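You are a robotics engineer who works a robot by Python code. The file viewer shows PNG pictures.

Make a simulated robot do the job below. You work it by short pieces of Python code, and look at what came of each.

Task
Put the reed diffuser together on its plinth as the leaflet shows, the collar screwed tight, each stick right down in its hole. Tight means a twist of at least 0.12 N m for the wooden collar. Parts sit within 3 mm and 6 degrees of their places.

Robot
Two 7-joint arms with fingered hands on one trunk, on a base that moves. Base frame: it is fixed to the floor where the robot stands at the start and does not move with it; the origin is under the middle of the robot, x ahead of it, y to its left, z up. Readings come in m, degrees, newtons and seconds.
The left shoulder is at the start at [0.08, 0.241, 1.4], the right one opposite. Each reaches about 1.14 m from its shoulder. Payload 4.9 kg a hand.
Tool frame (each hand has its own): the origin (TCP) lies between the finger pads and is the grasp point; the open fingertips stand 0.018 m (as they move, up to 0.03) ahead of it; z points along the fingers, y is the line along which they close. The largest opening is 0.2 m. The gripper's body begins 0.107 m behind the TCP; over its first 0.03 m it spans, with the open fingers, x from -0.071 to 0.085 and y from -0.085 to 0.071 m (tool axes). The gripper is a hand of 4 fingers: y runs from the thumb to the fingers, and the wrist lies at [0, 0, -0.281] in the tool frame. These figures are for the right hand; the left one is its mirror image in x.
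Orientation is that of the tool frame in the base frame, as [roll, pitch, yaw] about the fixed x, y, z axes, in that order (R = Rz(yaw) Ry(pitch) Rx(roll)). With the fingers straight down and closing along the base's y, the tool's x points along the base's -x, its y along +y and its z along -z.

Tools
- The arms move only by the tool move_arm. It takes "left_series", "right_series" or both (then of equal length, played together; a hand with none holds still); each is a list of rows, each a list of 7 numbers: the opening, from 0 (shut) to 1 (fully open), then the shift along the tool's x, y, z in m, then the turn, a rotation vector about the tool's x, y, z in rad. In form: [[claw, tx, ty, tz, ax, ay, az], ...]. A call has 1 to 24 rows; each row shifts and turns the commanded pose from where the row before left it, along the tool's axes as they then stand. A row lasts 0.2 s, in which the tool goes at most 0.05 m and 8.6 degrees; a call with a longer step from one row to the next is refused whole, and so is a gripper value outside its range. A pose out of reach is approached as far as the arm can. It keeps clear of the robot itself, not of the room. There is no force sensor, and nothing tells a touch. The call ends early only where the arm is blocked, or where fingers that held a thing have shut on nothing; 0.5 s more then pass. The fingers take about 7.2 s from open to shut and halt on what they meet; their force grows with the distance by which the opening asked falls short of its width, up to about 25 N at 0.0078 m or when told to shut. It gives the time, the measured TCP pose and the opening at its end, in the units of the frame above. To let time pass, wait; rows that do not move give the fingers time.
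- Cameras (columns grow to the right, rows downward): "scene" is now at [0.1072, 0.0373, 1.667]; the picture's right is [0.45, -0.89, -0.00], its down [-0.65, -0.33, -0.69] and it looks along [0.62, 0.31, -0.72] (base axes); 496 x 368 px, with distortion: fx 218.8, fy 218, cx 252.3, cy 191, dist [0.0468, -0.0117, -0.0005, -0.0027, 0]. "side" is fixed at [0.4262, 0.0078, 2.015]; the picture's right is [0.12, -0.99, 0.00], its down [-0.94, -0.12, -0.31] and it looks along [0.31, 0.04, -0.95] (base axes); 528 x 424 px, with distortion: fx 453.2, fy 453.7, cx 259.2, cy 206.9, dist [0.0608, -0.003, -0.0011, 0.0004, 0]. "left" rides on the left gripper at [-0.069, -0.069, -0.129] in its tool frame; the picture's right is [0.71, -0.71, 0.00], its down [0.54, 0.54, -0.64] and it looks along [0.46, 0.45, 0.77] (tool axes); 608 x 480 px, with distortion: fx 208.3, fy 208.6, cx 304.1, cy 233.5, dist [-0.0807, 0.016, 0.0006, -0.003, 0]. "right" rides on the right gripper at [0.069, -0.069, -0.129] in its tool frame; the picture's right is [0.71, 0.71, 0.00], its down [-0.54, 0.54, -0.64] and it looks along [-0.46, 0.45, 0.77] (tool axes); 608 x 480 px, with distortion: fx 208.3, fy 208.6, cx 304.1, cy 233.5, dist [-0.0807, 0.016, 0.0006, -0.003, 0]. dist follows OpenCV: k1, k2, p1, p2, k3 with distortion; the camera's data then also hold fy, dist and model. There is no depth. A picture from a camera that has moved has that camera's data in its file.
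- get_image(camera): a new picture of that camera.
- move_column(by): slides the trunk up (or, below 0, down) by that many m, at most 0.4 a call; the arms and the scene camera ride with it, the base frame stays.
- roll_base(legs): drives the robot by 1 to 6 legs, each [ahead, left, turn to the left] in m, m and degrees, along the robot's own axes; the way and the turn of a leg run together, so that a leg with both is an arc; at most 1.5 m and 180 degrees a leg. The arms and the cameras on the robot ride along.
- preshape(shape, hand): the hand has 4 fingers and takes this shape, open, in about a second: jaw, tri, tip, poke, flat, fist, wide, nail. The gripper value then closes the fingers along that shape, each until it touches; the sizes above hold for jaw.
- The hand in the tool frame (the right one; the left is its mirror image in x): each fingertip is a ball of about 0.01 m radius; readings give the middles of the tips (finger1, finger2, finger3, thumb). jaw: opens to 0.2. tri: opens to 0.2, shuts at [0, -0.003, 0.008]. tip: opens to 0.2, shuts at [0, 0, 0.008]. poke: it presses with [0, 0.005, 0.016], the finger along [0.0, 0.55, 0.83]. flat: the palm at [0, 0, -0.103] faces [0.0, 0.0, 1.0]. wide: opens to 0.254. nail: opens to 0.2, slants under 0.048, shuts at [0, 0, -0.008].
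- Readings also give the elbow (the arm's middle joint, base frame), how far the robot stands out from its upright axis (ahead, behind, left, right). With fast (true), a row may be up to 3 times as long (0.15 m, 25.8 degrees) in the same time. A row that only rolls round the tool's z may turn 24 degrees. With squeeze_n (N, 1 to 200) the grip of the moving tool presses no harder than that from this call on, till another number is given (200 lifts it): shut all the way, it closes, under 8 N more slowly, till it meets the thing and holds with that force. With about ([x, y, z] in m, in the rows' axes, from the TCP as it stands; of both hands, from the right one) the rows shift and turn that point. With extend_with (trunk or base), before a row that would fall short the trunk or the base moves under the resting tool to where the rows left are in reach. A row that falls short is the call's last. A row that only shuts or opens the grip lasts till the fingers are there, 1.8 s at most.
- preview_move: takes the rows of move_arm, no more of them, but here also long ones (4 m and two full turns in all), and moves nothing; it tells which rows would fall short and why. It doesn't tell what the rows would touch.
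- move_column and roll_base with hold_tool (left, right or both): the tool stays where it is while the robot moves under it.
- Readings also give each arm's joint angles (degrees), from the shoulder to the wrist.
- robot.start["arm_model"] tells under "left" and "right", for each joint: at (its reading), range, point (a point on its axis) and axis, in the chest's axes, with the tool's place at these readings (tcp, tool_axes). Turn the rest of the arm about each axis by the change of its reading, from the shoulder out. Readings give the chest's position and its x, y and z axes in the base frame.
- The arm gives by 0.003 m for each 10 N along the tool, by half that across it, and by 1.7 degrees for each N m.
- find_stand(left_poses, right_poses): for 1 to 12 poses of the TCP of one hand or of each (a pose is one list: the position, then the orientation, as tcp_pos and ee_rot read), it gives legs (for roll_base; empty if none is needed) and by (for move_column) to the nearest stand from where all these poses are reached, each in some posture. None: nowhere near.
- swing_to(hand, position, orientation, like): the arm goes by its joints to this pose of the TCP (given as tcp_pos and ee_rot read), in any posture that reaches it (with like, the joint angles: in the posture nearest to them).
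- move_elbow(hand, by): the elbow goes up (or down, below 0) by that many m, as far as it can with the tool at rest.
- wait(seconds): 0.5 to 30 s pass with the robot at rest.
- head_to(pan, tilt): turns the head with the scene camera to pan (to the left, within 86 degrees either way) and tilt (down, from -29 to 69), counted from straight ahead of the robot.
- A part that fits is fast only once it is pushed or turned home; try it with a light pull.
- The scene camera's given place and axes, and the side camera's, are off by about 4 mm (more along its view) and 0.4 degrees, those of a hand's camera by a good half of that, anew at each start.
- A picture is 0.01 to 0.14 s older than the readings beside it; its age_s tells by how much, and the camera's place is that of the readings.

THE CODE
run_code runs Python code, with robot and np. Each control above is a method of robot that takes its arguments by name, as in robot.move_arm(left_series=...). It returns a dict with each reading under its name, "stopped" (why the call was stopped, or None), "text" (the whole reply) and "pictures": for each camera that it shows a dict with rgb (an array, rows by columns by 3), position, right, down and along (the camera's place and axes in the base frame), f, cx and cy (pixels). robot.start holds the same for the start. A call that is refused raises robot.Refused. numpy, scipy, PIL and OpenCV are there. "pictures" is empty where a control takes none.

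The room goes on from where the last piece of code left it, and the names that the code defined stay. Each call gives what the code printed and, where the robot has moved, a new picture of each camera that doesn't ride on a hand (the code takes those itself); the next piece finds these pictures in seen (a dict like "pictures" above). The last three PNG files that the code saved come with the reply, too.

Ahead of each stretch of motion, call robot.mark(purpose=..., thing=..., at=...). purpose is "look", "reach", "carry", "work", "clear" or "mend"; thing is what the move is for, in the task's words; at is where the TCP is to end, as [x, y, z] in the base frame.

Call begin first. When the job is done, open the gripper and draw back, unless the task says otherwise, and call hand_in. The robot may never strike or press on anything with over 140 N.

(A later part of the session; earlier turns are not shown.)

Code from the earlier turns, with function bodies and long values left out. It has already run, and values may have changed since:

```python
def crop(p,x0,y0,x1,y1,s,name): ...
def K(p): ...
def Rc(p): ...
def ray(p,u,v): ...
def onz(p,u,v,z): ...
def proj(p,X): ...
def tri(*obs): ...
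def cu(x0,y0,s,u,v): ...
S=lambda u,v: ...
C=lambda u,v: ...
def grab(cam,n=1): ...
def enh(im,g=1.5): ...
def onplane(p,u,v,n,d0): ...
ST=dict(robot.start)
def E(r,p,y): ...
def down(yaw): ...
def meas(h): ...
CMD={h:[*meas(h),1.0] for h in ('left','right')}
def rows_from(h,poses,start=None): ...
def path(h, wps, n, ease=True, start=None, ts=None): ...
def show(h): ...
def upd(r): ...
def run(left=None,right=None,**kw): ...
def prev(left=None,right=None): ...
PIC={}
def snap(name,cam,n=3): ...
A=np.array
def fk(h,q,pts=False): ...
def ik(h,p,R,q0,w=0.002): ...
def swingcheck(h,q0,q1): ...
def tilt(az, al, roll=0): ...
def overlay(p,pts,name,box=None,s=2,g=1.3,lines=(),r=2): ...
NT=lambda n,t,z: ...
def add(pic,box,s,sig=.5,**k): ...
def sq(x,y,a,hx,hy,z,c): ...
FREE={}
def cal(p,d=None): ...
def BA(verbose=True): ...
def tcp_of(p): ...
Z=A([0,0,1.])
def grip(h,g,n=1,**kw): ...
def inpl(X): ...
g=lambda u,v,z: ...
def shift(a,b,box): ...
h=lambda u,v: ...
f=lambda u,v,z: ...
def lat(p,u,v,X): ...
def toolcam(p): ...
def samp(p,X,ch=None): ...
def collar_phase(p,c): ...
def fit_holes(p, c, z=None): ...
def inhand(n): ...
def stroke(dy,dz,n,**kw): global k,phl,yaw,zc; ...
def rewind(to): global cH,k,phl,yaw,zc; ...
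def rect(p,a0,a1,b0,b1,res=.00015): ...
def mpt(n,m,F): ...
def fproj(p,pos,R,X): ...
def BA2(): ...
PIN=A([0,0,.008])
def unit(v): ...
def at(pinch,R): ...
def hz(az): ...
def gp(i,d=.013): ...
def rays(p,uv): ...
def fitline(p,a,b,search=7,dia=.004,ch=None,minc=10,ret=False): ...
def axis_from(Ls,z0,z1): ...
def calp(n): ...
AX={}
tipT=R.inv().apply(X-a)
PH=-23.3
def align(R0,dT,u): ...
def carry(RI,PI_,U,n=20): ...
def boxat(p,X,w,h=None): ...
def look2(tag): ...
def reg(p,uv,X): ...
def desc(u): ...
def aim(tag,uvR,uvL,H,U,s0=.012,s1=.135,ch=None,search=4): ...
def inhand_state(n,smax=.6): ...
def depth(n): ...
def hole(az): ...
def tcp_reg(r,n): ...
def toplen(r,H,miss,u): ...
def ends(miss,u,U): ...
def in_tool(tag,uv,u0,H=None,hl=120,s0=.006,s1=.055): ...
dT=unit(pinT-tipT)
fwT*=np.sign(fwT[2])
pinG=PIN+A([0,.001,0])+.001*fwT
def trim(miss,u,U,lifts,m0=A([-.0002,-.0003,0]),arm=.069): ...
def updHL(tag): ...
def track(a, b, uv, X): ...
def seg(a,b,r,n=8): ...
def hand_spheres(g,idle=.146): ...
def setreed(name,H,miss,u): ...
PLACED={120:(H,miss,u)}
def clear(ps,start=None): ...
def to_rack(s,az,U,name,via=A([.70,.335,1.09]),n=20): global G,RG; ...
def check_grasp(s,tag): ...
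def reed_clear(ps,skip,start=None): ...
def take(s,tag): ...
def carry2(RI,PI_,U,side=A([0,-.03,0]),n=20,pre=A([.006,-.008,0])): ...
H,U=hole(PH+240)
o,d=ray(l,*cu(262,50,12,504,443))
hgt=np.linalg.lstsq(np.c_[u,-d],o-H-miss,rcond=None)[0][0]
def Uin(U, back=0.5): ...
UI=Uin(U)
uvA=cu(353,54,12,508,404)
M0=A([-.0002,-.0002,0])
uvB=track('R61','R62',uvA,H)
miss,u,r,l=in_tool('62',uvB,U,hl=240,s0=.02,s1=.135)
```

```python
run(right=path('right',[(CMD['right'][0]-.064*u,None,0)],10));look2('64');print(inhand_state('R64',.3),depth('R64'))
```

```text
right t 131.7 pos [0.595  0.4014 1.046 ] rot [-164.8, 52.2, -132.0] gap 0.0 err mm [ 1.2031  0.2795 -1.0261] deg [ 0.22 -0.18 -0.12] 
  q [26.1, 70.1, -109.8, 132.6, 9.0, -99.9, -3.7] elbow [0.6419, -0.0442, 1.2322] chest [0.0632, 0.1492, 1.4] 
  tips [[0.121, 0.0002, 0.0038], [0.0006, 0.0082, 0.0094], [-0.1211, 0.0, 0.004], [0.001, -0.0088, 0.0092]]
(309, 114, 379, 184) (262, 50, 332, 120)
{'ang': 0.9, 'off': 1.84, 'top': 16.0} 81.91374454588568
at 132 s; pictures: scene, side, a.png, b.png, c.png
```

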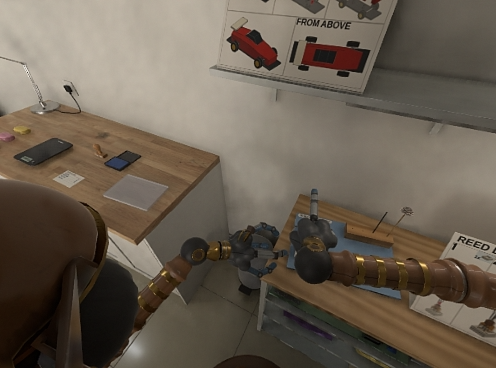

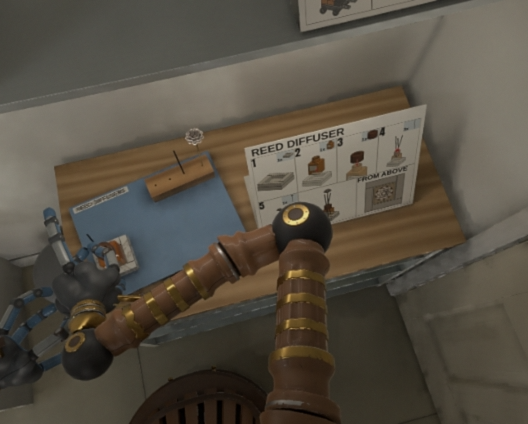

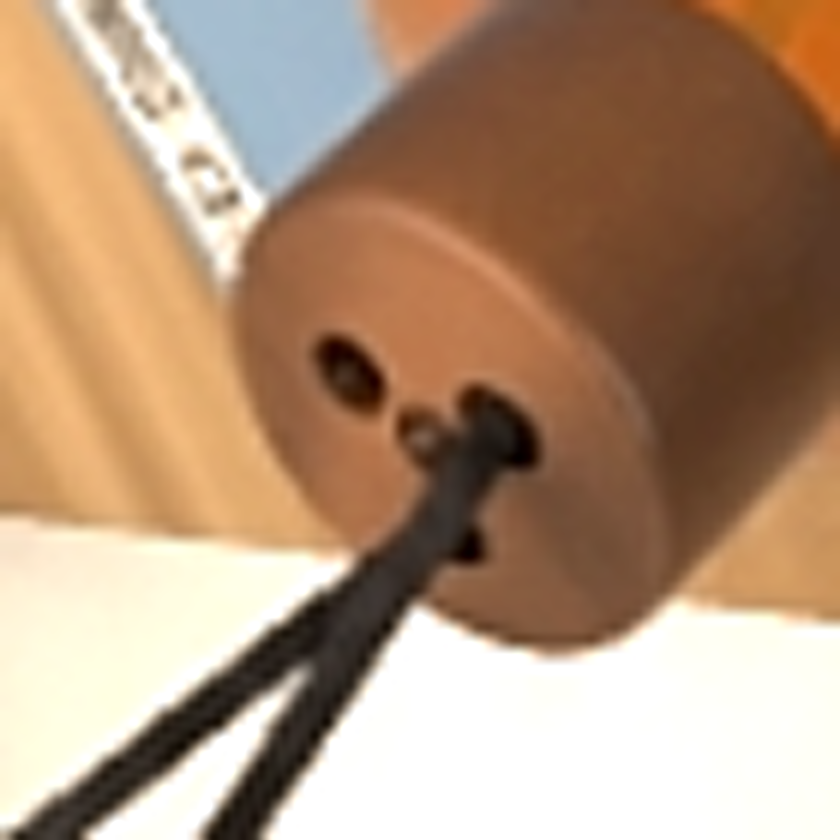

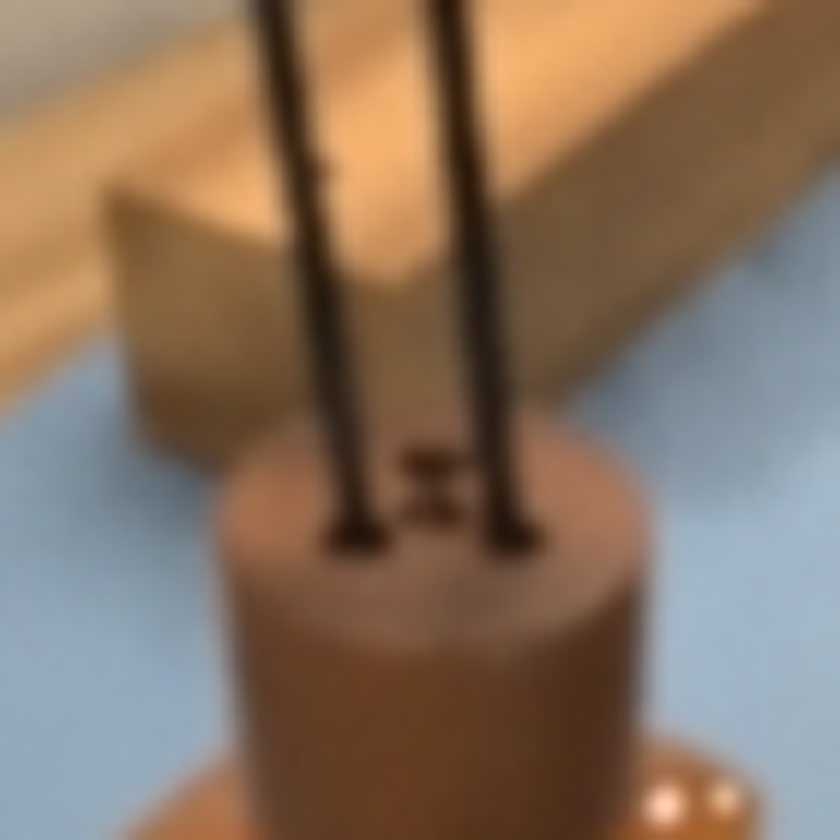

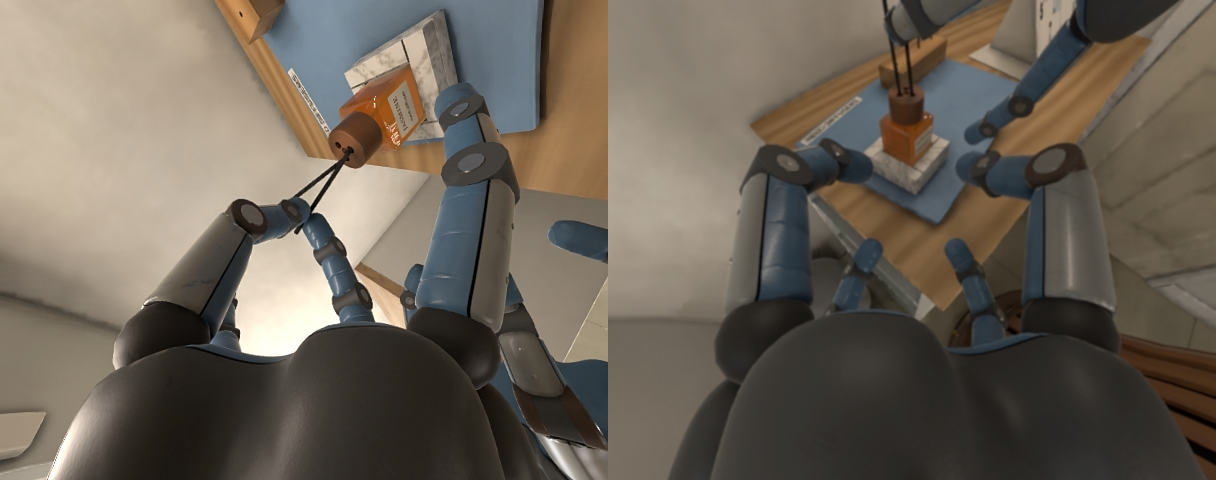

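```python
updHL('64');uvA=cu(309,114,12,499,427)
miss,u,r,l=in_tool('64',uvA,U,hl=240,s0=.006,s1=.055);ends(miss,u,U);tl=toplen(r,H,miss,u);print(tl)
```

```text
left drift (0.992, array([-0.1118,  0.0332]))
cnt [50, 61] miss mm [-0.0347  0.0346  0.    ] tilt 11.0 az 127.2 want tilt 10.0 az 133.7
    64 forward mm 0.87 y -0.05 dir [-0.7993  0.0314 -0.6002] [[0.0006, 0.0082, 0.0094], [0.001, -0.0088, 0.0092]]
  angle 1.52 foot [-0.5 -2.2] top [0.4 2.2]
87.80000000000037
at 132 s; pictures: none, as the robot has not moved
```

```python
def finish(tag0,uv0,tag,hl,miss,u,tl,name,arm=.072):
    d_=(tl-85.6)*1e-3
    run(right=trim(miss,u,UI,[(.5,-.2*d_),(1,-.6*d_),(1,-d_)],m0=M0,arm=arm));look2(tag);updHL(tag)
    uv=track('R'+tag0,'R'+tag,uv0,H)
    miss,u,r,l=in_tool(tag,uv,U,hl=hl);ends(miss,u,U);tl=toplen(r,H,miss,u);print('length above',tl)
    if np.linalg.norm((miss-.085*(u-U))[:2])<.0016 and tl<87.2:
        robot.mark(purpose='clear',thing=name,at=list(CMD['right'][0]+.04*U))
        grip('right',.07,1);look2(tag+'o')
        miss,u,r,l=in_tool(tag+'o',uv,U,hl=hl);ends(miss,u,U);tl=toplen(r,H,miss,u);print('length above',tl)
    return uv,miss,u,tl
uvB,miss,u,tl=finish('64',uvA,'65',240,miss,u,tl,'second reed')
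```

```text
right t 132.6 pos [0.5943 0.3976 1.0445] rot [-166.9, 53.5, -133.5] gap 0.0 err mm [ 0.3444 -0.5355 -0.5441] deg [ 0.19 -0.2  -0.16] 
  q [27.4, 69.8, -110.9, 133.4, 7.2, -99.0, -2.7] elbow [0.6411, -0.0545, 1.2304] chest [0.0632, 0.1491, 1.4] 
  tips [[0.121, 0.0002, 0.0038], [0.0006, 0.0082, 0.0094], [-0.1211, 0.0, 0.004], [0.001, -0.0088, 0.0092]]
(307, 117, 377, 187) (262, 50, 332, 120)
left drift (0.993, array([-0.1627,  0.0597]))
cnt [50, 65] miss mm [-0.1177 -0.4272  0.    ] tilt 9.4 az 137.4 want tilt 10.0 az 133.7
    65 forward mm 3.53 y 1.17 dir [-0.7893  0.0254 -0.6134] [[0.0006, 0.0082, 0.0094], [0.001, -0.0088, 0.0092]]
  angle 0.84 foot [-0.1  0.8] top [-0.2 -1.7]
length above 87.00000000000034
right t 134.1 pos [0.5936 0.3976 1.0445] rot [-166.9, 53.2, -133.6] gap 0.0144 err mm [-0.3556 -0.5355 -0.5441] deg [-0.03  0.01 -0.26] 
  q [27.3, 69.7, -110.9, 133.3, 7.2, -99.0, -2.7] elbow [0.6411, -0.0545, 1.2304] chest [0.0632, 0.1492, 1.4] 
  tips [[0.1457, -0.0007, -0.0131], [0.0006, 0.017, 0.0085], [-0.1454, 0.0003, -0.012], [0.0, -0.0176, 0.0077]]
(307, 117, 377, 187) (262, 50, 332, 120)
cnt [51, 59] miss mm [ 0.2784 -0.488   0.    ] tilt 9.5 az 140.4 want tilt 10.0 az 133.7
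    65o forward mm 1.40 y -0.07 dir [-0.784   0.0237 -0.6203] [[0.0006, 0.017, 0.0085], [0.0, -0.0176, 0.0077]]
  angle 1.25 foot [0.9 1.2] top [-0.3 -2.2]
length above 85.80000000000031
at 134 s; pictures: scene, side, a.png, b.png, c.png
```

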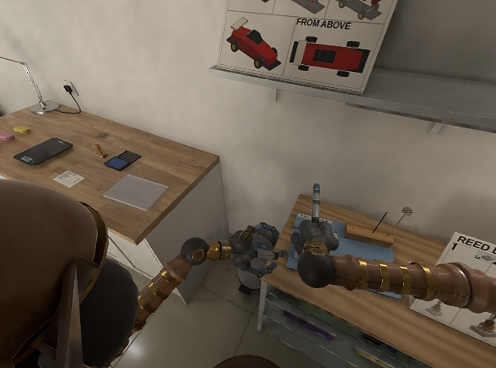

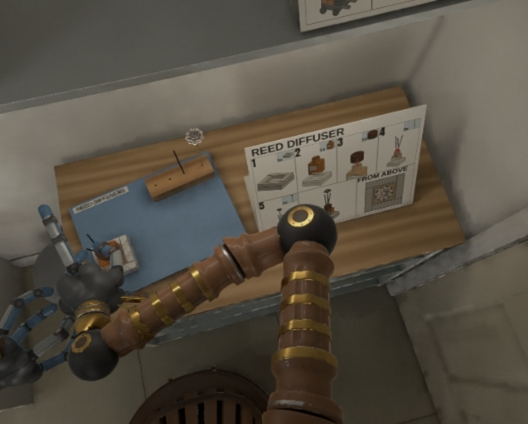

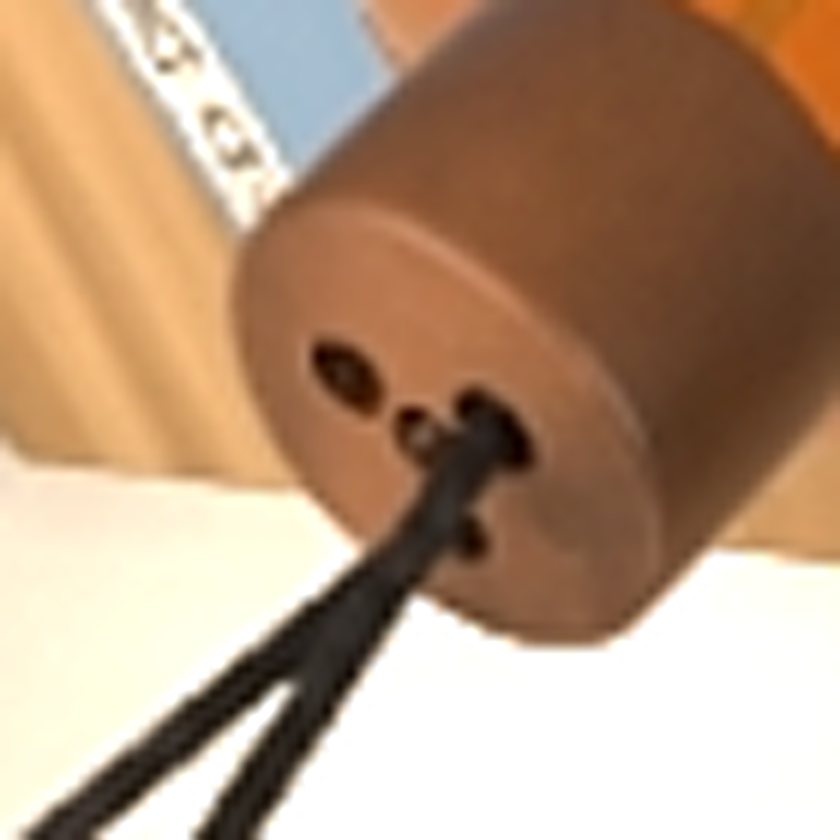

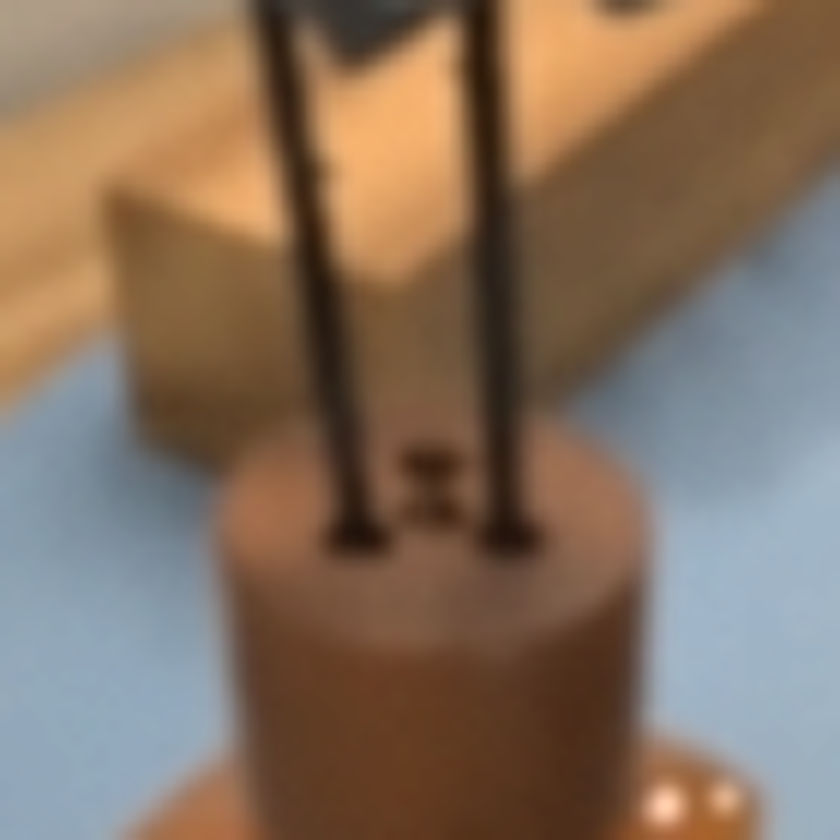

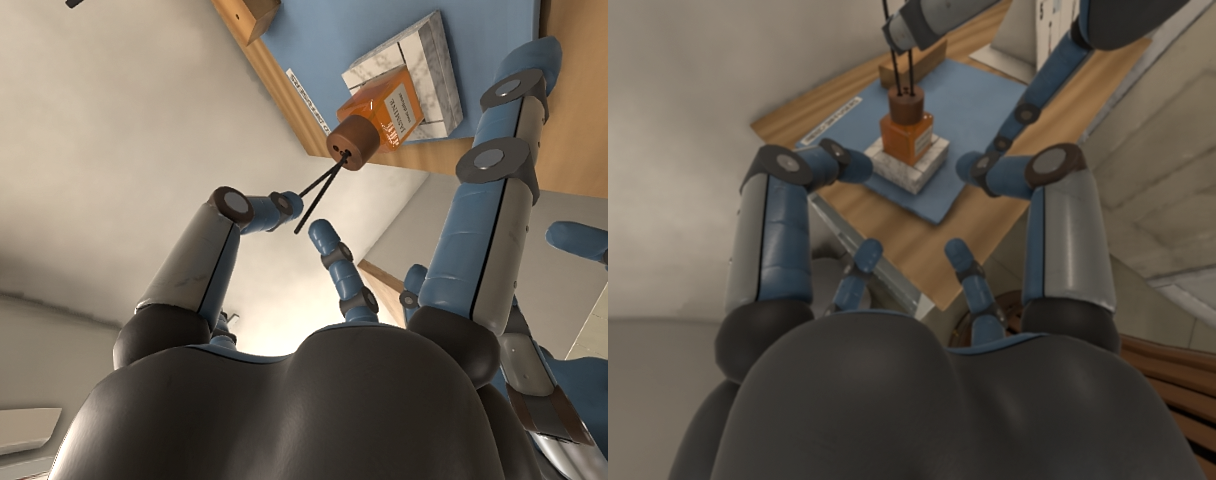

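```python
setreed('d2',H,miss,u);PLACED[240]=(H,miss,u)
OFF=A([-.0002,-.0008,0])
to_rack('r3',3,U,'third reed',via=A([.69,.315,1.105]));check_grasp('r3','66')
```

```text
clearance mm {'d1': 19.0, 'r3': 5.5, 'fl': 20.2, 'bottle': 34.2, 'leaf': 103.9, 'left': 46.3, 'd2': 4.1}
every row is in reach
right fingertips at the last pose, as now bent (base frame): [[0.75, 0.259, 0.92], [0.855, 0.282, 1.023], [0.928, 0.271, 1.15], [0.857, 0.249, 1.023]]
right t 135.4 pos [0.5865 0.4016 1.0836] rot [-166.9, 53.2, -133.6] gap 0.0144 err mm [ 0.5605  0.8147 -0.6836] deg [-0.03  0.01 -0.26] 
  q [26.0, 70.8, -106.0, 135.9, 11.1, -102.7, -4.3] elbow [0.6435, -0.0423, 1.2423] chest [0.0631, 0.1494, 1.4] 
  tips [[0.1457, -0.0007, -0.0131], [0.0006, 0.017, 0.0085], [-0.1467, 0.0007, -0.0129], [0.0, -0.0176, 0.0077]]
right t 140.3 pos [0.8494 0.2656 1.0254] rot [-178.8, 52.1, -176.0] gap 0.0144 err mm [-0.5627  0.1482 -3.4949] deg [0.06 0.21 0.04] 
  q [42.7, 67.9, -101.3, 113.6, 13.1, -91.4, 1.3] elbow [0.623, -0.1559, 1.223] chest [0.0652, 0.1468, 1.3995] 
  tips [[0.1457, -0.0007, -0.0131], [0.0006, 0.017, 0.0085], [-0.1467, 0.0007, -0.0129], [0.0, -0.0176, 0.0077]]
70 pinch off plane mm -1.711619061147957 [ 0.466  -0.8846  0.0185]
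forward 1.1379761560016624 y -1.648964803258846
forward 1.351996503200925 y -0.022173905739771925
at 140 s; pictures: scene, side, a.png, b.png
```

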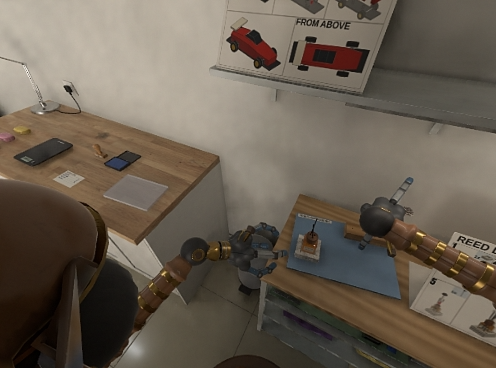

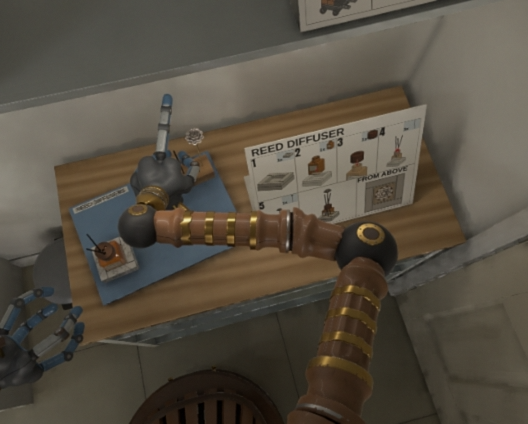

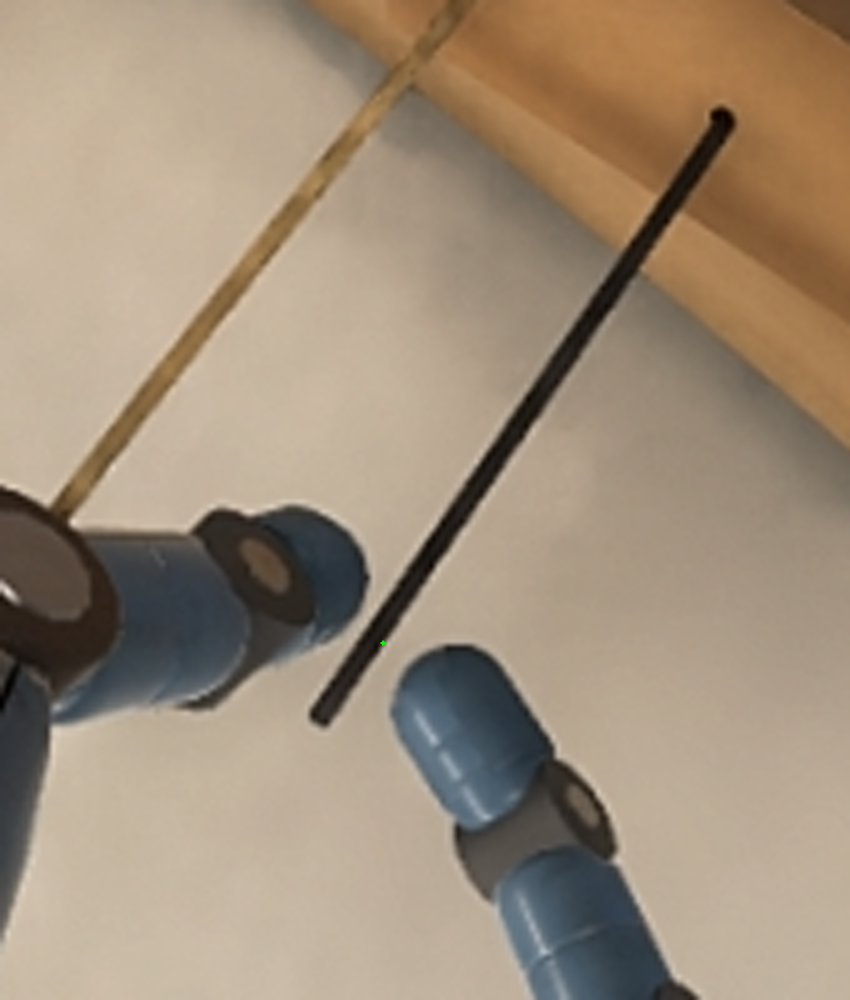

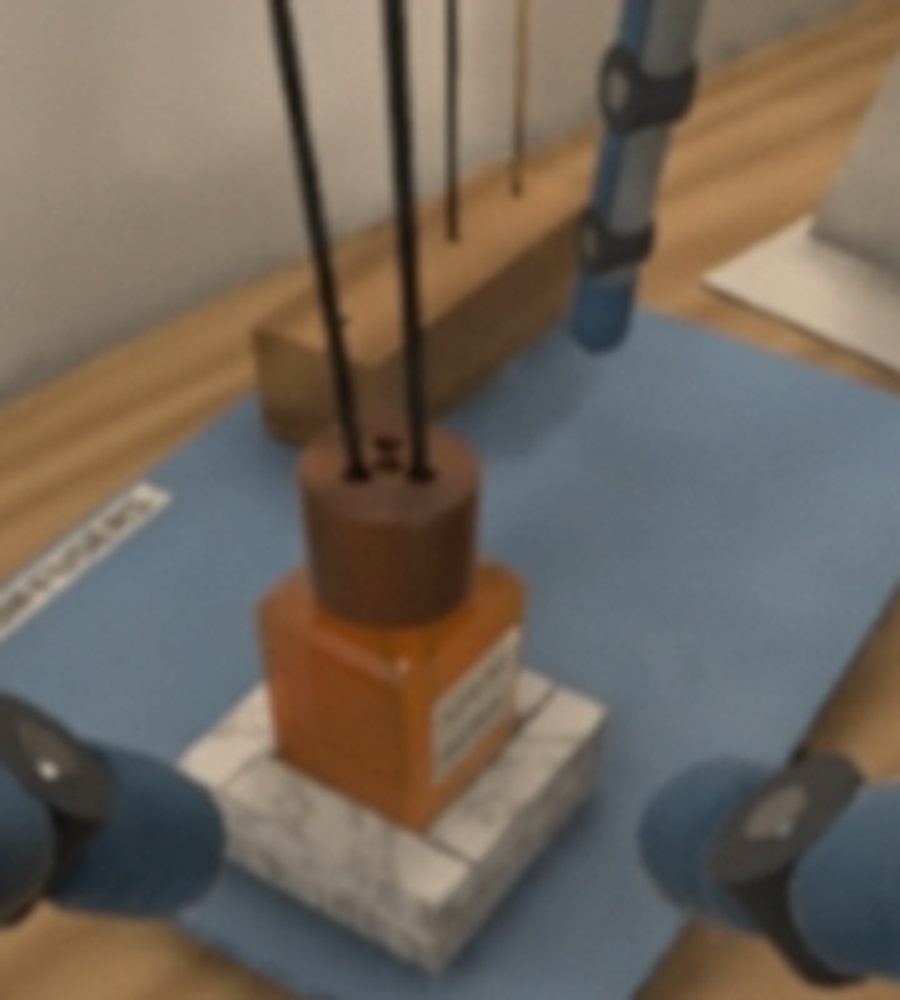

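```python
H,U=hole(PH);UI=Uin(U,.3)
q=A(ST['right_joint angles'])
for az in(60,70,80,90,100):
    RI=align(tilt(az,50),dT,UI);PI_=H+.008*UI-RI.apply(tipT)
    print(az,end=' ');clear([(PI_-.095*UI,RI,.07)],start=(PI_,RI,0))
    for d_ in(.012,-.094):
        q1,e=ik('right',PI_+d_*UI,RI,A([40,70,-100,130,20,-70,-10.]));print('    ',q1.round(0),round(e,1),fk('right',q1,True)[2][3])
```

```text
60 clearance mm {'d1': 14.7, 'r3': 197.4, 'fl': 224.5, 'bottle': 14.1, 'leaf': 210.9, 'left': 75.8, 'd2': -4.7}
     [  55.   78. -106.  143.   16.  -56.  -20.] 0.0 [ 0.6114 -0.2528  1.2944]
     [  56.   66. -116.  134.    4.  -51.  -23.] 0.0 [ 0.5791 -0.2439  1.2033]
70 clearance mm {'d1': 17.0, 'r3': 188.6, 'fl': 214.3, 'bottle': 15.1, 'leaf': 189.5, 'left': 80.5, 'd2': -1.3}
     [  57.   84. -108.  140.   20.  -40.  -25.] 0.0 [ 0.6101 -0.2735  1.3426]
     [  55.   74. -117.  131.    7.  -37.  -25.] 0.0 [ 0.5984 -0.2555  1.2588]
80 clearance mm {'d1': 17.8, 'r3': 174.2, 'fl': 184.8, 'bottle': 16.5, 'leaf': 173.3, 'left': 87.7, 'd2': 1.0}
     [  58.   90. -109.  136.   27.  -26.  -34.] 0.0 [ 0.6096 -0.2808  1.3832]
     [  55.   79. -118.  127.   14.  -24.  -34.] 0.0 [ 0.6083 -0.2594  1.296 ]
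90 clearance mm {'d1': 14.9, 'r3': 144.9, 'fl': 156.8, 'bottle': 18.2, 'leaf': 163.8, 'left': 96.2, 'd2': 3.4}
     [  55.   99. -113.  131.   28.  -10.  -36.] 0.0 [ 0.617  -0.2623  1.4517]
     [  52.   87. -121.  123.   13.  -10.  -32.] 0.0 [ 0.6289 -0.2409  1.356 ]
100 clearance mm {'d1': 11.8, 'r3': 117.1, 'fl': 132.0, 'bottle': 20.0, 'leaf': 157.8, 'left': 101.3, 'd2': 6.0}
     [  51.  106. -118.  125.   26.    5.  -36.] 0.0 [ 0.6222 -0.2311  1.504 ]
     [  48.   93. -123.  118.    4.    3.  -25.] 0.0 [ 0.642  -0.2164  1.3971]
at 140 s; pictures: none, as the robot has not moved
```

```python
grip('right',0,1,squeeze_n=5)
RI=align(tilt(99,50),dT,UI);PI_=H+.007*UI-RI.apply(tipT)
robot.mark(purpose='carry',thing='third reed',at=list(PI_-.093*U))
st=take('r3','67')
OFF=A([.001,0,0])
carry2(RI,PI_,UI,side=A([0,0,0]),n=22);look2('68');snap('S68','side',5);snap('C68','scene',5)
```

```text
right t 141.4 pos [0.8493 0.2653 1.0255] rot [-178.8, 52.1, -176.0] gap 0.0004 err mm [-0.6627 -0.1518 -3.3949] deg [0.06 0.21 0.04] 
  q [42.7, 67.9, -101.3, 113.6, 13.1, -91.4, 1.3] elbow [0.623, -0.1559, 1.223] chest [0.0651, 0.1468, 1.3995] 
  tips [[0.1421, 0.0001, -0.0105], [0.0005, 0.0051, 0.0063], [-0.1415, 0.0004, -0.0104], [0.0006, -0.0067, 0.0067]]
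{'ang': -0.89, 'off': 5.03, 'top': 19.0}
Traceback (most recent call last):
  File "code69", line 5, in <module>
    st=take('r3','67')
  File "code60", line 13, in take
    p=snap('R'+tag,'right',2);st=inhand_state('R'+tag);print(st);assert abs(st['off'])<2.2
                                                                        ^^^^^^^^^^^^^^^^^^
AssertionError
at 141 s; pictures: scene, side
```

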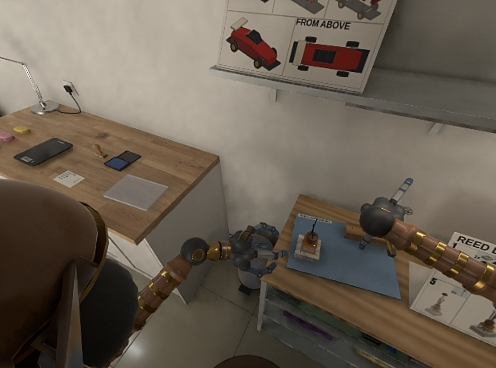

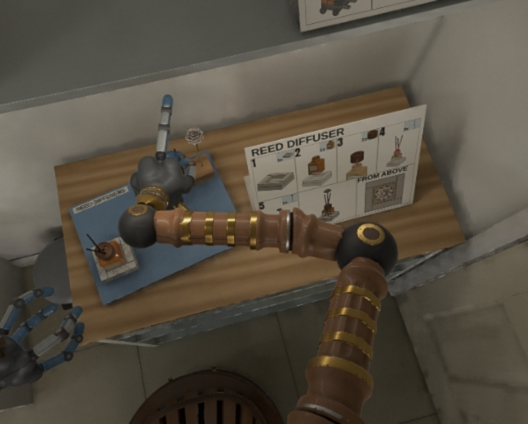

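```python
robot.mark(purpose='mend',thing='third reed',at=list(CMD['right'][0]))
overlay(toolcam(PIC['R67']),[pinG],'c.png',(230,90,400,290),4,g=1.3)
grip('right',.07,1)
def rack_axis(s,tag,ch=None,top=1.0):
    base=FREE[s+'b'];Ls=[]
    for c in 'RLS':
        p=cal(PIC[c+tag]);L=fitline(p,AX[s][0]+.006*Z,AX[s][0]+top*(AX[s][1]+.012*Z-AX[s][0]),7 if c=='R' else 4,ch=ch)
        print(c,None if L is None else (L['cnt'],L['n'],((AX[s][0]-L['o'])@L['n']*1e3).round(2),((AX[s][1]-L['o'])@L['n']*1e3).round(2)))
        Ls.append(L)
    return Ls
p=snap('R69','right');l=snap('L69','left',8);sd=snap('S69','side',5)
overlay(toolcam(p),[pinG],'a.png',(230,90,400,290),4,g=1.3);overlay(sd,[],'b.png',(150,125,220,195),12,g=1.6)
L66=rack_axis('r3','66');L69=rack_axis('r3','69')
for Ls,n in((L66,'R66'),(L69,'R69')):
    a0,a1,_=axis_from(Ls[:2],.903,1.022);a,R=tcp_of(PIC[n]);e=R.inv().apply(a1-a)-PIN;print(n,a0,a1,'forward',e@fwT*1e3,'y',e[1]*1e3,inhand_state(n))
```

```text
right t 142.5 pos [0.8495 0.2654 1.0256] rot [-178.8, 52.1, -176.0] gap 0.0151 err mm [-0.4627 -0.0518 -3.2949] deg [0.06 0.21 0.04] 
  q [42.7, 67.9, -101.3, 113.6, 13.1, -91.4, 1.3] elbow [0.623, -0.1559, 1.223] chest [0.0652, 0.1468, 1.3995] 
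  tips [[0.1455, 0.0002, -0.013], [-0.0008, 0.0159, 0.0078], [-0.1447, 0.0005, -0.0136], [-0.0002, -0.0169, 0.0073]]
R (70, array([-0.4657,  0.8847, -0.0178]), np.float64(-0.71), np.float64(-0.74))
L (36, array([ 0.4374,  0.8991, -0.019 ]), np.float64(-1.36), np.float64(-2.68))
S (48, array([-0.5395,  0.8418, -0.0171]), np.float64(-0.39), np.float64(-0.32))
R (61, array([ 0.422 , -0.9061, -0.0299]), np.float64(-0.49), np.float64(-6.21))
L (36, array([-0.4445, -0.8958,  0.0023]), np.float64(0.71), np.float64(0.03))
S (50, array([ 0.4385, -0.8981, -0.0338]), np.float64(-0.85), np.float64(-7.06))
R66 [0.859  0.2654 0.903 ] [0.8592 0.2679 1.022 ] forward 3.344435458399812 y 0.1738737664322723 {'ang': 0.12, 'off': 2.61, 'top': 17.75}
R69 [0.8597 0.2644 0.903 ] [0.8641 0.2625 1.022 ] forward 7.994932389781811 y -5.3326181442840115 {'ang': -2.47, 'off': 9.1, 'top': 18.0}
at 142 s; pictures: scene, side, c.png, a.png, b.png
```

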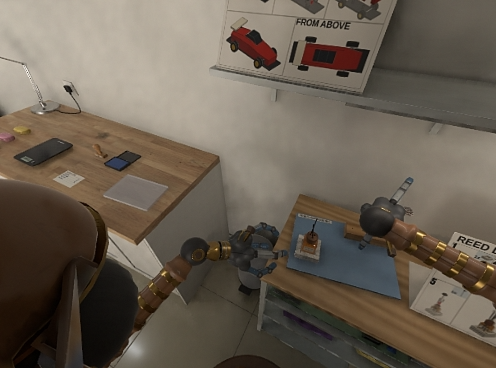

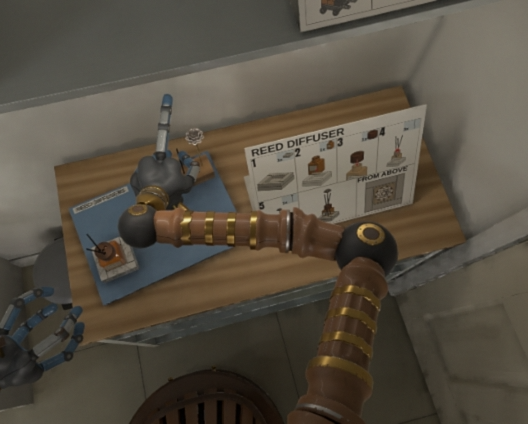

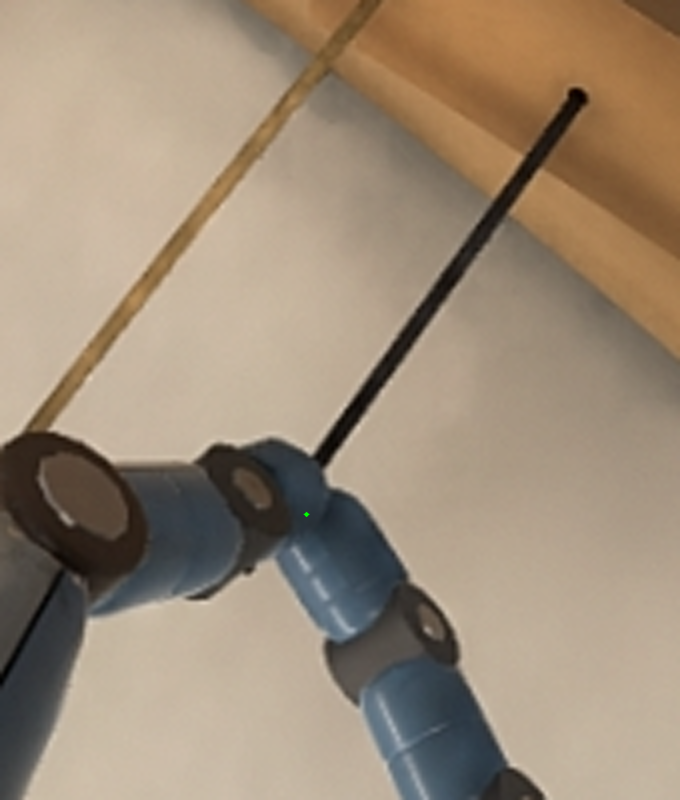

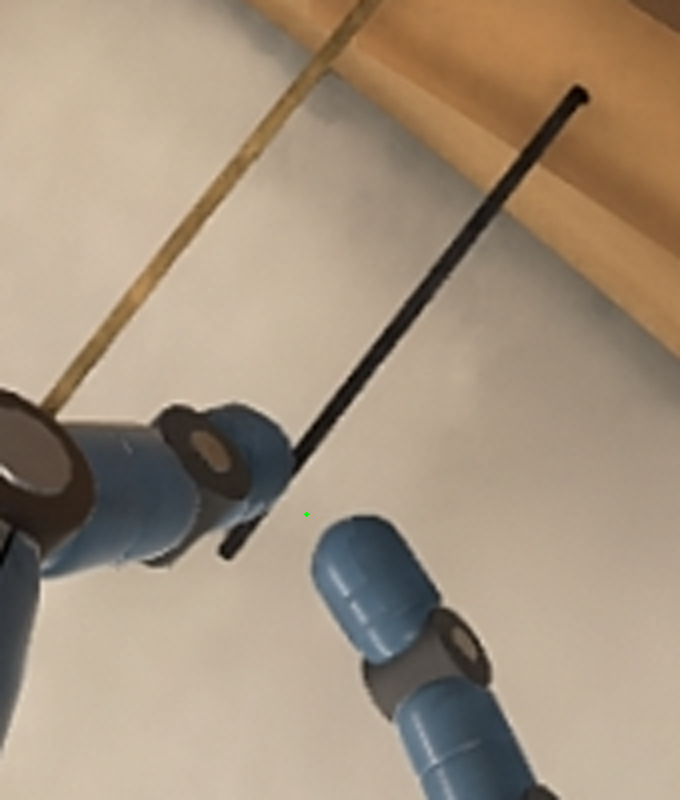

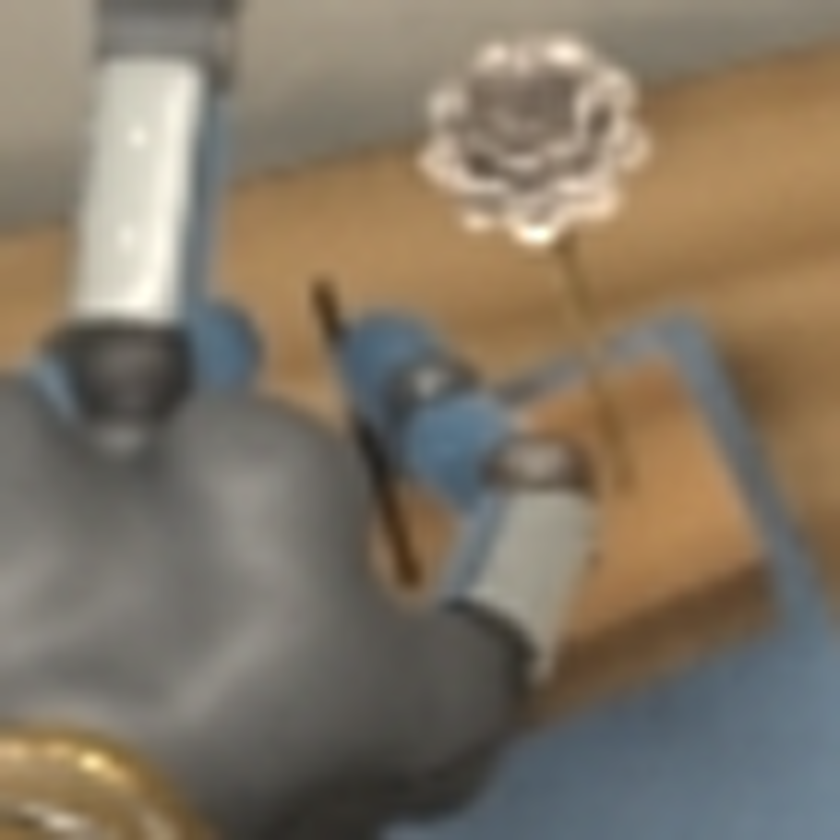

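```python
def rack_fw(s,tag,uvb,uvt,zp=1.023):
    r=cal(PIC['R'+tag]);l=cal(PIC['L'+tag]);l0=cal(PIC['L38'])
    sh=shift('L38','L'+tag,(322,34,345,60))[1];B0=FREE[s+'b'];ub=proj(calp('L2'),B0)[0]+shift('L2','L38',(322,34,345,60))[1]+sh
    lq=dict(PIC['L'+tag]);l=reg(lq,ub,B0)
    a,R=tcp_of(PIC['R'+tag]);a2=A(PIC['R'+tag]['st']['right_tcp_pos']);rq=dict(PIC['R'+tag]);rq['position']=rq['position']+(a2-a)/2
    r=reg(rq,cu(230,90,5,*uvb),B0);a=a+r['position']-cal(PIC['R'+tag])['position']
    Ls=[fitline(p,AX[s][0]+.006*Z,AX[s][1]+.012*Z,7 if p is r else 4) for p in(r,l)]
    a0,a1,_=axis_from(Ls,B0[2],zp);e=R.inv().apply(a1-a)-PIN
    uu=unit(a1-a0);o,d=ray(r,*cu(230,90,5,*uvt));ln=np.linalg.lstsq(np.c_[uu,-d],o-a0,rcond=None)[0][0]
    print(tag,'base',((a0-B0)*1e3).round(1),'a1',a1,'forward %.2f y %.2f len %.1f'%(e@fwT*1e3,e[1]*1e3,ln*1e3));return a0,a1,e
rack_fw('r1','39',(738,116),(326,711));rack_fw('r2','58',(725,117),(326,716));rack_fw('r3','66',(722,119),(318,721))
a0,a1,e=rack_fw('r3','69',(723,119),(282,694))
```

```text
39 base [-5.1 -4.1  0. ] a1 [0.8129 0.3268 1.023 ] forward -6.51 y -4.09 len 135.1
58 base [8.1 6.3 0. ] a1 [0.843  0.3048 1.023 ] forward 10.83 y 4.35 len 133.0
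66 base [-6.2 -2.4  0. ] a1 [0.8524 0.264  1.023 ] forward -3.48 y -2.96 len 133.9
69 base [-1.8 -1.4  0. ] a1 [0.8626 0.2614 1.023 ] forward 6.62 y -5.94 len 133.3
at 142 s; pictures: none, as the robot has not moved
```

```python
def rack_fw(s,tag,uvb,uvt,zp=1.023):
    sh=shift('L2','L'+tag,(266,58,285,80))[1];B0=FREE[s+'b'];ub=proj(calp('L2'),B0)[0]+sh
    l=reg(PIC['L'+tag],ub,B0)
    a,R=tcp_of(PIC['R'+tag]);a2=A(PIC['R'+tag]['st']['right_tcp_pos']);rq=dict(PIC['R'+tag]);rq['position']=rq['position']+(a2-a)/2
    r=reg(rq,cu(230,90,5,*uvb),B0);a=a+r['position']-cal(PIC['R'+tag])['position']
    Ls=[fitline(p,AX[s][0]+.006*Z,AX[s][1]+.012*Z,7 if p is r else 4) for p in(r,l)]
    a0,a1,_=axis_from(Ls,B0[2],zp);e=R.inv().apply(a1-a)-PIN
    uu=unit(a1-a0);o,d=ray(r,*cu(230,90,5,*uvt));ln=np.linalg.lstsq(np.c_[uu,-d],o-a0,rcond=None)[0][0]
    print(tag,sh,shift('L2','L'+tag,(195,105,240,135))[1],[L['cnt'] for L in Ls],'base',((a0-B0)*1e3).round(1),'a1',a1,'forward %.2f y %.2f len %.1f'%(e@fwT*1e3,e[1]*1e3,ln*1e3));return a0,a1,e
rack_fw('r1','39',(738,116),(326,711));rack_fw('r2','58',(725,117),(326,716));rack_fw('r3','66',(722,119),(318,721))
a0,a1,e=rack_fw('r3','69',(723,119),(282,694))
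```

```text
39 [ 0.3637 -0.143 ] [0.0657 0.0061] [70, 45] base [1.5 0.5 0. ] a1 [0.8194 0.3313 1.023 ] forward 0.64 y -0.80 len 134.1
58 [-0.5327  0.11  ] [0.1369 0.0025] [70, 41] base [-0.9  0.1  0. ] a1 [0.8341 0.2986 1.023 ] forward 0.96 y -0.25 len 133.9
66 [-0.6475  0.0368] [ 0.1199 -0.0828] [70, 36] base [-0.6  0.6  0. ] a1 [0.8569 0.2664 1.023 ] forward 1.19 y -0.81 len 133.5
69 [-0.6291  0.1594] [0.1107 0.0428] [61, 36] base [ 0.  -0.5  0. ] a1 [0.8619 0.2611 1.023 ] forward 5.89 y -6.23 len 133.3
at 142 s; pictures: none, as the robot has not moved
```

```python
def rack_fw(s,tag,uvb,uvt=None,zp=1.023):
    sh=shift('L2','L'+tag,(195,105,240,135))[1];B0=FREE[s+'b'];ub=proj(calp('L2'),B0)[0]+sh
    l=reg(PIC['L'+tag],ub,B0)
    a,R=tcp_of(PIC['R'+tag]);a2=A(PIC['R'+tag]['st']['right_tcp_pos']);rq=dict(PIC['R'+tag]);rq['position']=rq['position']+(a2-a)/2
    r=reg(rq,cu(230,90,5,*uvb),B0) if uvb else cal(rq);a=a+r['position']-cal(PIC['R'+tag])['position']
    Ls=[fitline(p,AX[s][0]+.006*Z,AX[s][1]+.012*Z,7 if p is r else 4) for p in(r,l)]
    a0,a1,_=axis_from(Ls,B0[2],zp);e=R.inv().apply(a1-a)-PIN
    print(tag,[L['cnt'] for L in Ls],'base',((a0-B0)*1e3).round(1),'a1',a1,'forward %.2f y %.2f'%(e@fwT*1e3,e[1]*1e3));return a0,a1,e
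rack_fw('r1','39',(738,116));rack_fw('r2','58',(725,117));rack_fw('r3','66',(722,119))
a0,a1,e=rack_fw('r3','69',(723,119))
```

```text
39 [70, 45] base [0.9 0.1 0. ] a1 [0.8188 0.3309 1.023 ] forward -0.00 y -1.09
58 [70, 41] base [0.4 0.9 0. ] a1 [0.8353 0.2995 1.023 ] forward 2.35 y 0.40
66 [70, 36] base [1.1 1.5 0. ] a1 [0.8586 0.2673 1.023 ] forward 2.96 y -0.00
69 [61, 36] base [1.8 0.4 0. ] a1 [0.8636 0.2618 1.023 ] forward 7.59 y -5.55
at 142 s; pictures: none, as the robot has not moved
```

```python
AX['r3']=(a0,a1,None);c,R0=CMD['right'][:2]
pg=PIN+.0009*fwT;pc=c+R0.apply(PIN+e)+.001*Z;Rn=align(R0,dT,unit(a1-a0))
run(right=path('right',[(pc-Rn.apply(pg),Rn,.07)],4))
p=snap('R70','right');l=snap('L70','left',8);overlay(toolcam(p),[pinG],'a.png',(230,90,400,290),5,g=1.3)
rack_fw('r3','70',None);print(inhand_state('R70'),inhand_state('R39'),inhand_state('R58'))
```

```text
right t 143.5 pos [0.8565 0.2612 1.0301] rot [178.1, 49.8, -178.6] gap 0.0149 err mm [-0.6504  1.0599 -2.0636] deg [ 0.18 -0.11 -0.14] 
  q [44.2, 67.9, -99.3, 113.4, 16.1, -89.4, 0.3] elbow [0.6209, -0.1683, 1.2235] chest [0.0653, 0.1467, 1.3995] 
  tips [[0.1455, 0.0002, -0.013], [0.0001, 0.0174, 0.0076], [-0.1462, -0.0003, -0.013], [-0.0002, -0.0169, 0.0073]]
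70 [70, 35] base [2.2 0.2 0. ] a1 [0.8639 0.2615 1.023 ] forward 1.61 y -0.37
{'ang': 0.02, 'off': 2.4, 'top': 14.0} {'ang': -0.18, 'off': 2.34, 'top': 15.75} {'ang': 0.43, 'off': 1.95, 'top': 16.25}
at 143 s; pictures: scene, side, a.png
```

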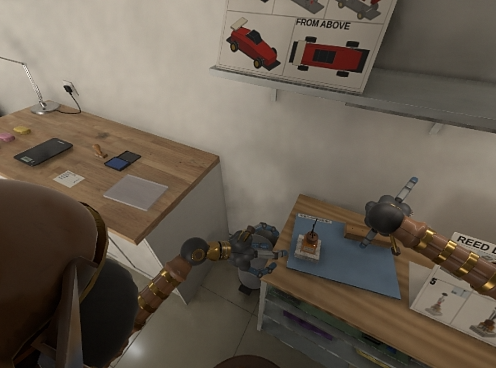

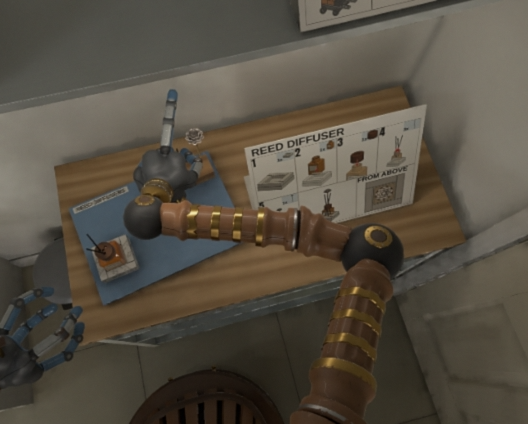

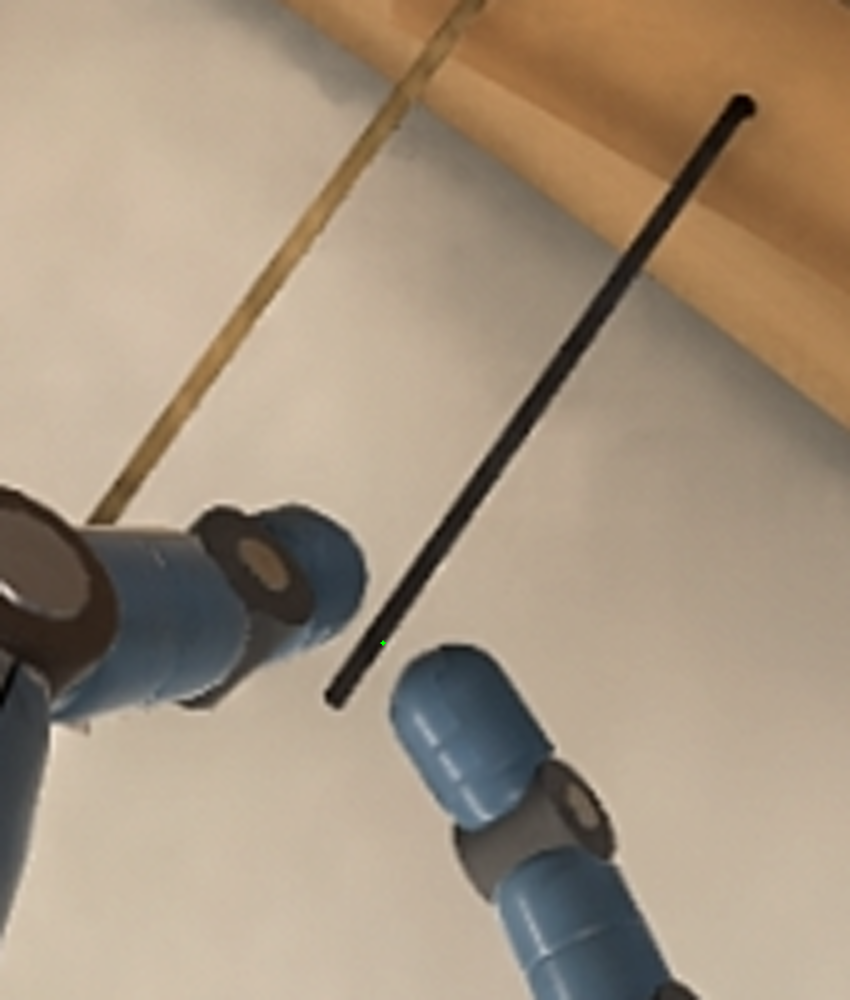

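```python
grip('right',0,1,squeeze_n=5)
tipT0=tipT.copy();tipT=tipT0-.002*dT
RI=align(tilt(99,50),dT,UI);PI_=H+.007*UI-RI.apply(tipT)
assert ST['right_fingertips'][1][1]-ST['right_fingertips'][3][1]>.0155
robot.mark(purpose='carry',thing='third reed',at=list(PI_-.093*U))
st=take('r3','71')
OFF=A([.001,0,-.0005])
carry2(RI,PI_,UI,side=A([0,0,0]),n=22);look2('72');snap('S72','side',5);snap('C72','scene',5)
```

```text
right t 144.6 pos [0.8568 0.2608 1.0301] rot [178.2, 49.9, -178.5] gap 0.0016 err mm [-0.3504  0.6599 -2.0636] deg [ 0.12 -0.21 -0.11] 
  q [44.2, 67.9, -99.3, 113.4, 16.1, -89.4, 0.2] elbow [0.6195, -0.1692, 1.2256] chest [0.0653, 0.1468, 1.3995] 
  tips [[0.1421, -0.0001, -0.0097], [0.0004, 0.0091, 0.008], [-0.1408, -0.0002, -0.0081], [0.0, -0.0109, 0.0085]]
{'ang': 0.08, 'off': 1.54, 'top': 14.5}
right t 146.1 pos [0.8584 0.2597 1.0948] rot [178.2, 49.8, -178.5] gap 0.0006 err mm [-1.0155  0.5458  0.6857] deg [ 0.12 -0.11 -0.11] 
  q [43.8, 71.7, -93.9, 116.5, 21.7, -93.3, -1.8] elbow [0.629, -0.1687, 1.2559] chest [0.0652, 0.1467, 1.399] 
  tips [[0.1218, -0.0003, 0.0048], [0.0004, 0.0091, 0.008], [-0.1222, 0.0007, 0.0041], [0.0, -0.0109, 0.0085]]
{'ang': 0.2, 'off': 1.76, 'top': 14.25}
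stick clearance {'d1': 9.7, 'fl': 26.3, 'leaf': 163.5, 'left': 133.2, 'd2': 9.3, 'collar': 7.4}
clearance mm {'d1': 75.8, 'fl': 19.7, 'bottle': 78.9, 'leaf': 95.6, 'left': 160.2, 'd2': 72.0}
down:clearance mm {'d1': 12.7, 'fl': 134.3, 'bottle': 21.5, 'leaf': 159.8, 'left': 101.1, 'd2': 6.5}
every row is in reach
right fingertips at the last pose, as now bent (base frame): [[0.634, 0.309, 1.027], [0.608, 0.369, 1.131], [0.601, 0.424, 1.24], [0.627, 0.372, 1.132]]
right t 151.0 pos [0.6191 0.3621 1.1357] rot [-172.0, 60.7, -74.2] gap 0.0006 err mm [ 1.02   -1.6887 -0.0643] deg [0.39 0.26 0.09] 
  q [51.0, 104.9, -118.9, 125.5, 42.9, 3.9, -53.2] elbow [0.6218, -0.2299, 1.4948] chest [0.0639, 0.1468, 1.4] 
  tips [[0.1211, 0.0004, 0.0036], [0.0004, 0.0091, 0.008], [-0.1222, 0.0007, 0.0041], [0.0, -0.0109, 0.0085]]
(364, 54, 434, 124) (261, 51, 331, 121)
at 151 s; pictures: scene, side, a.png, b.png, c.png
```

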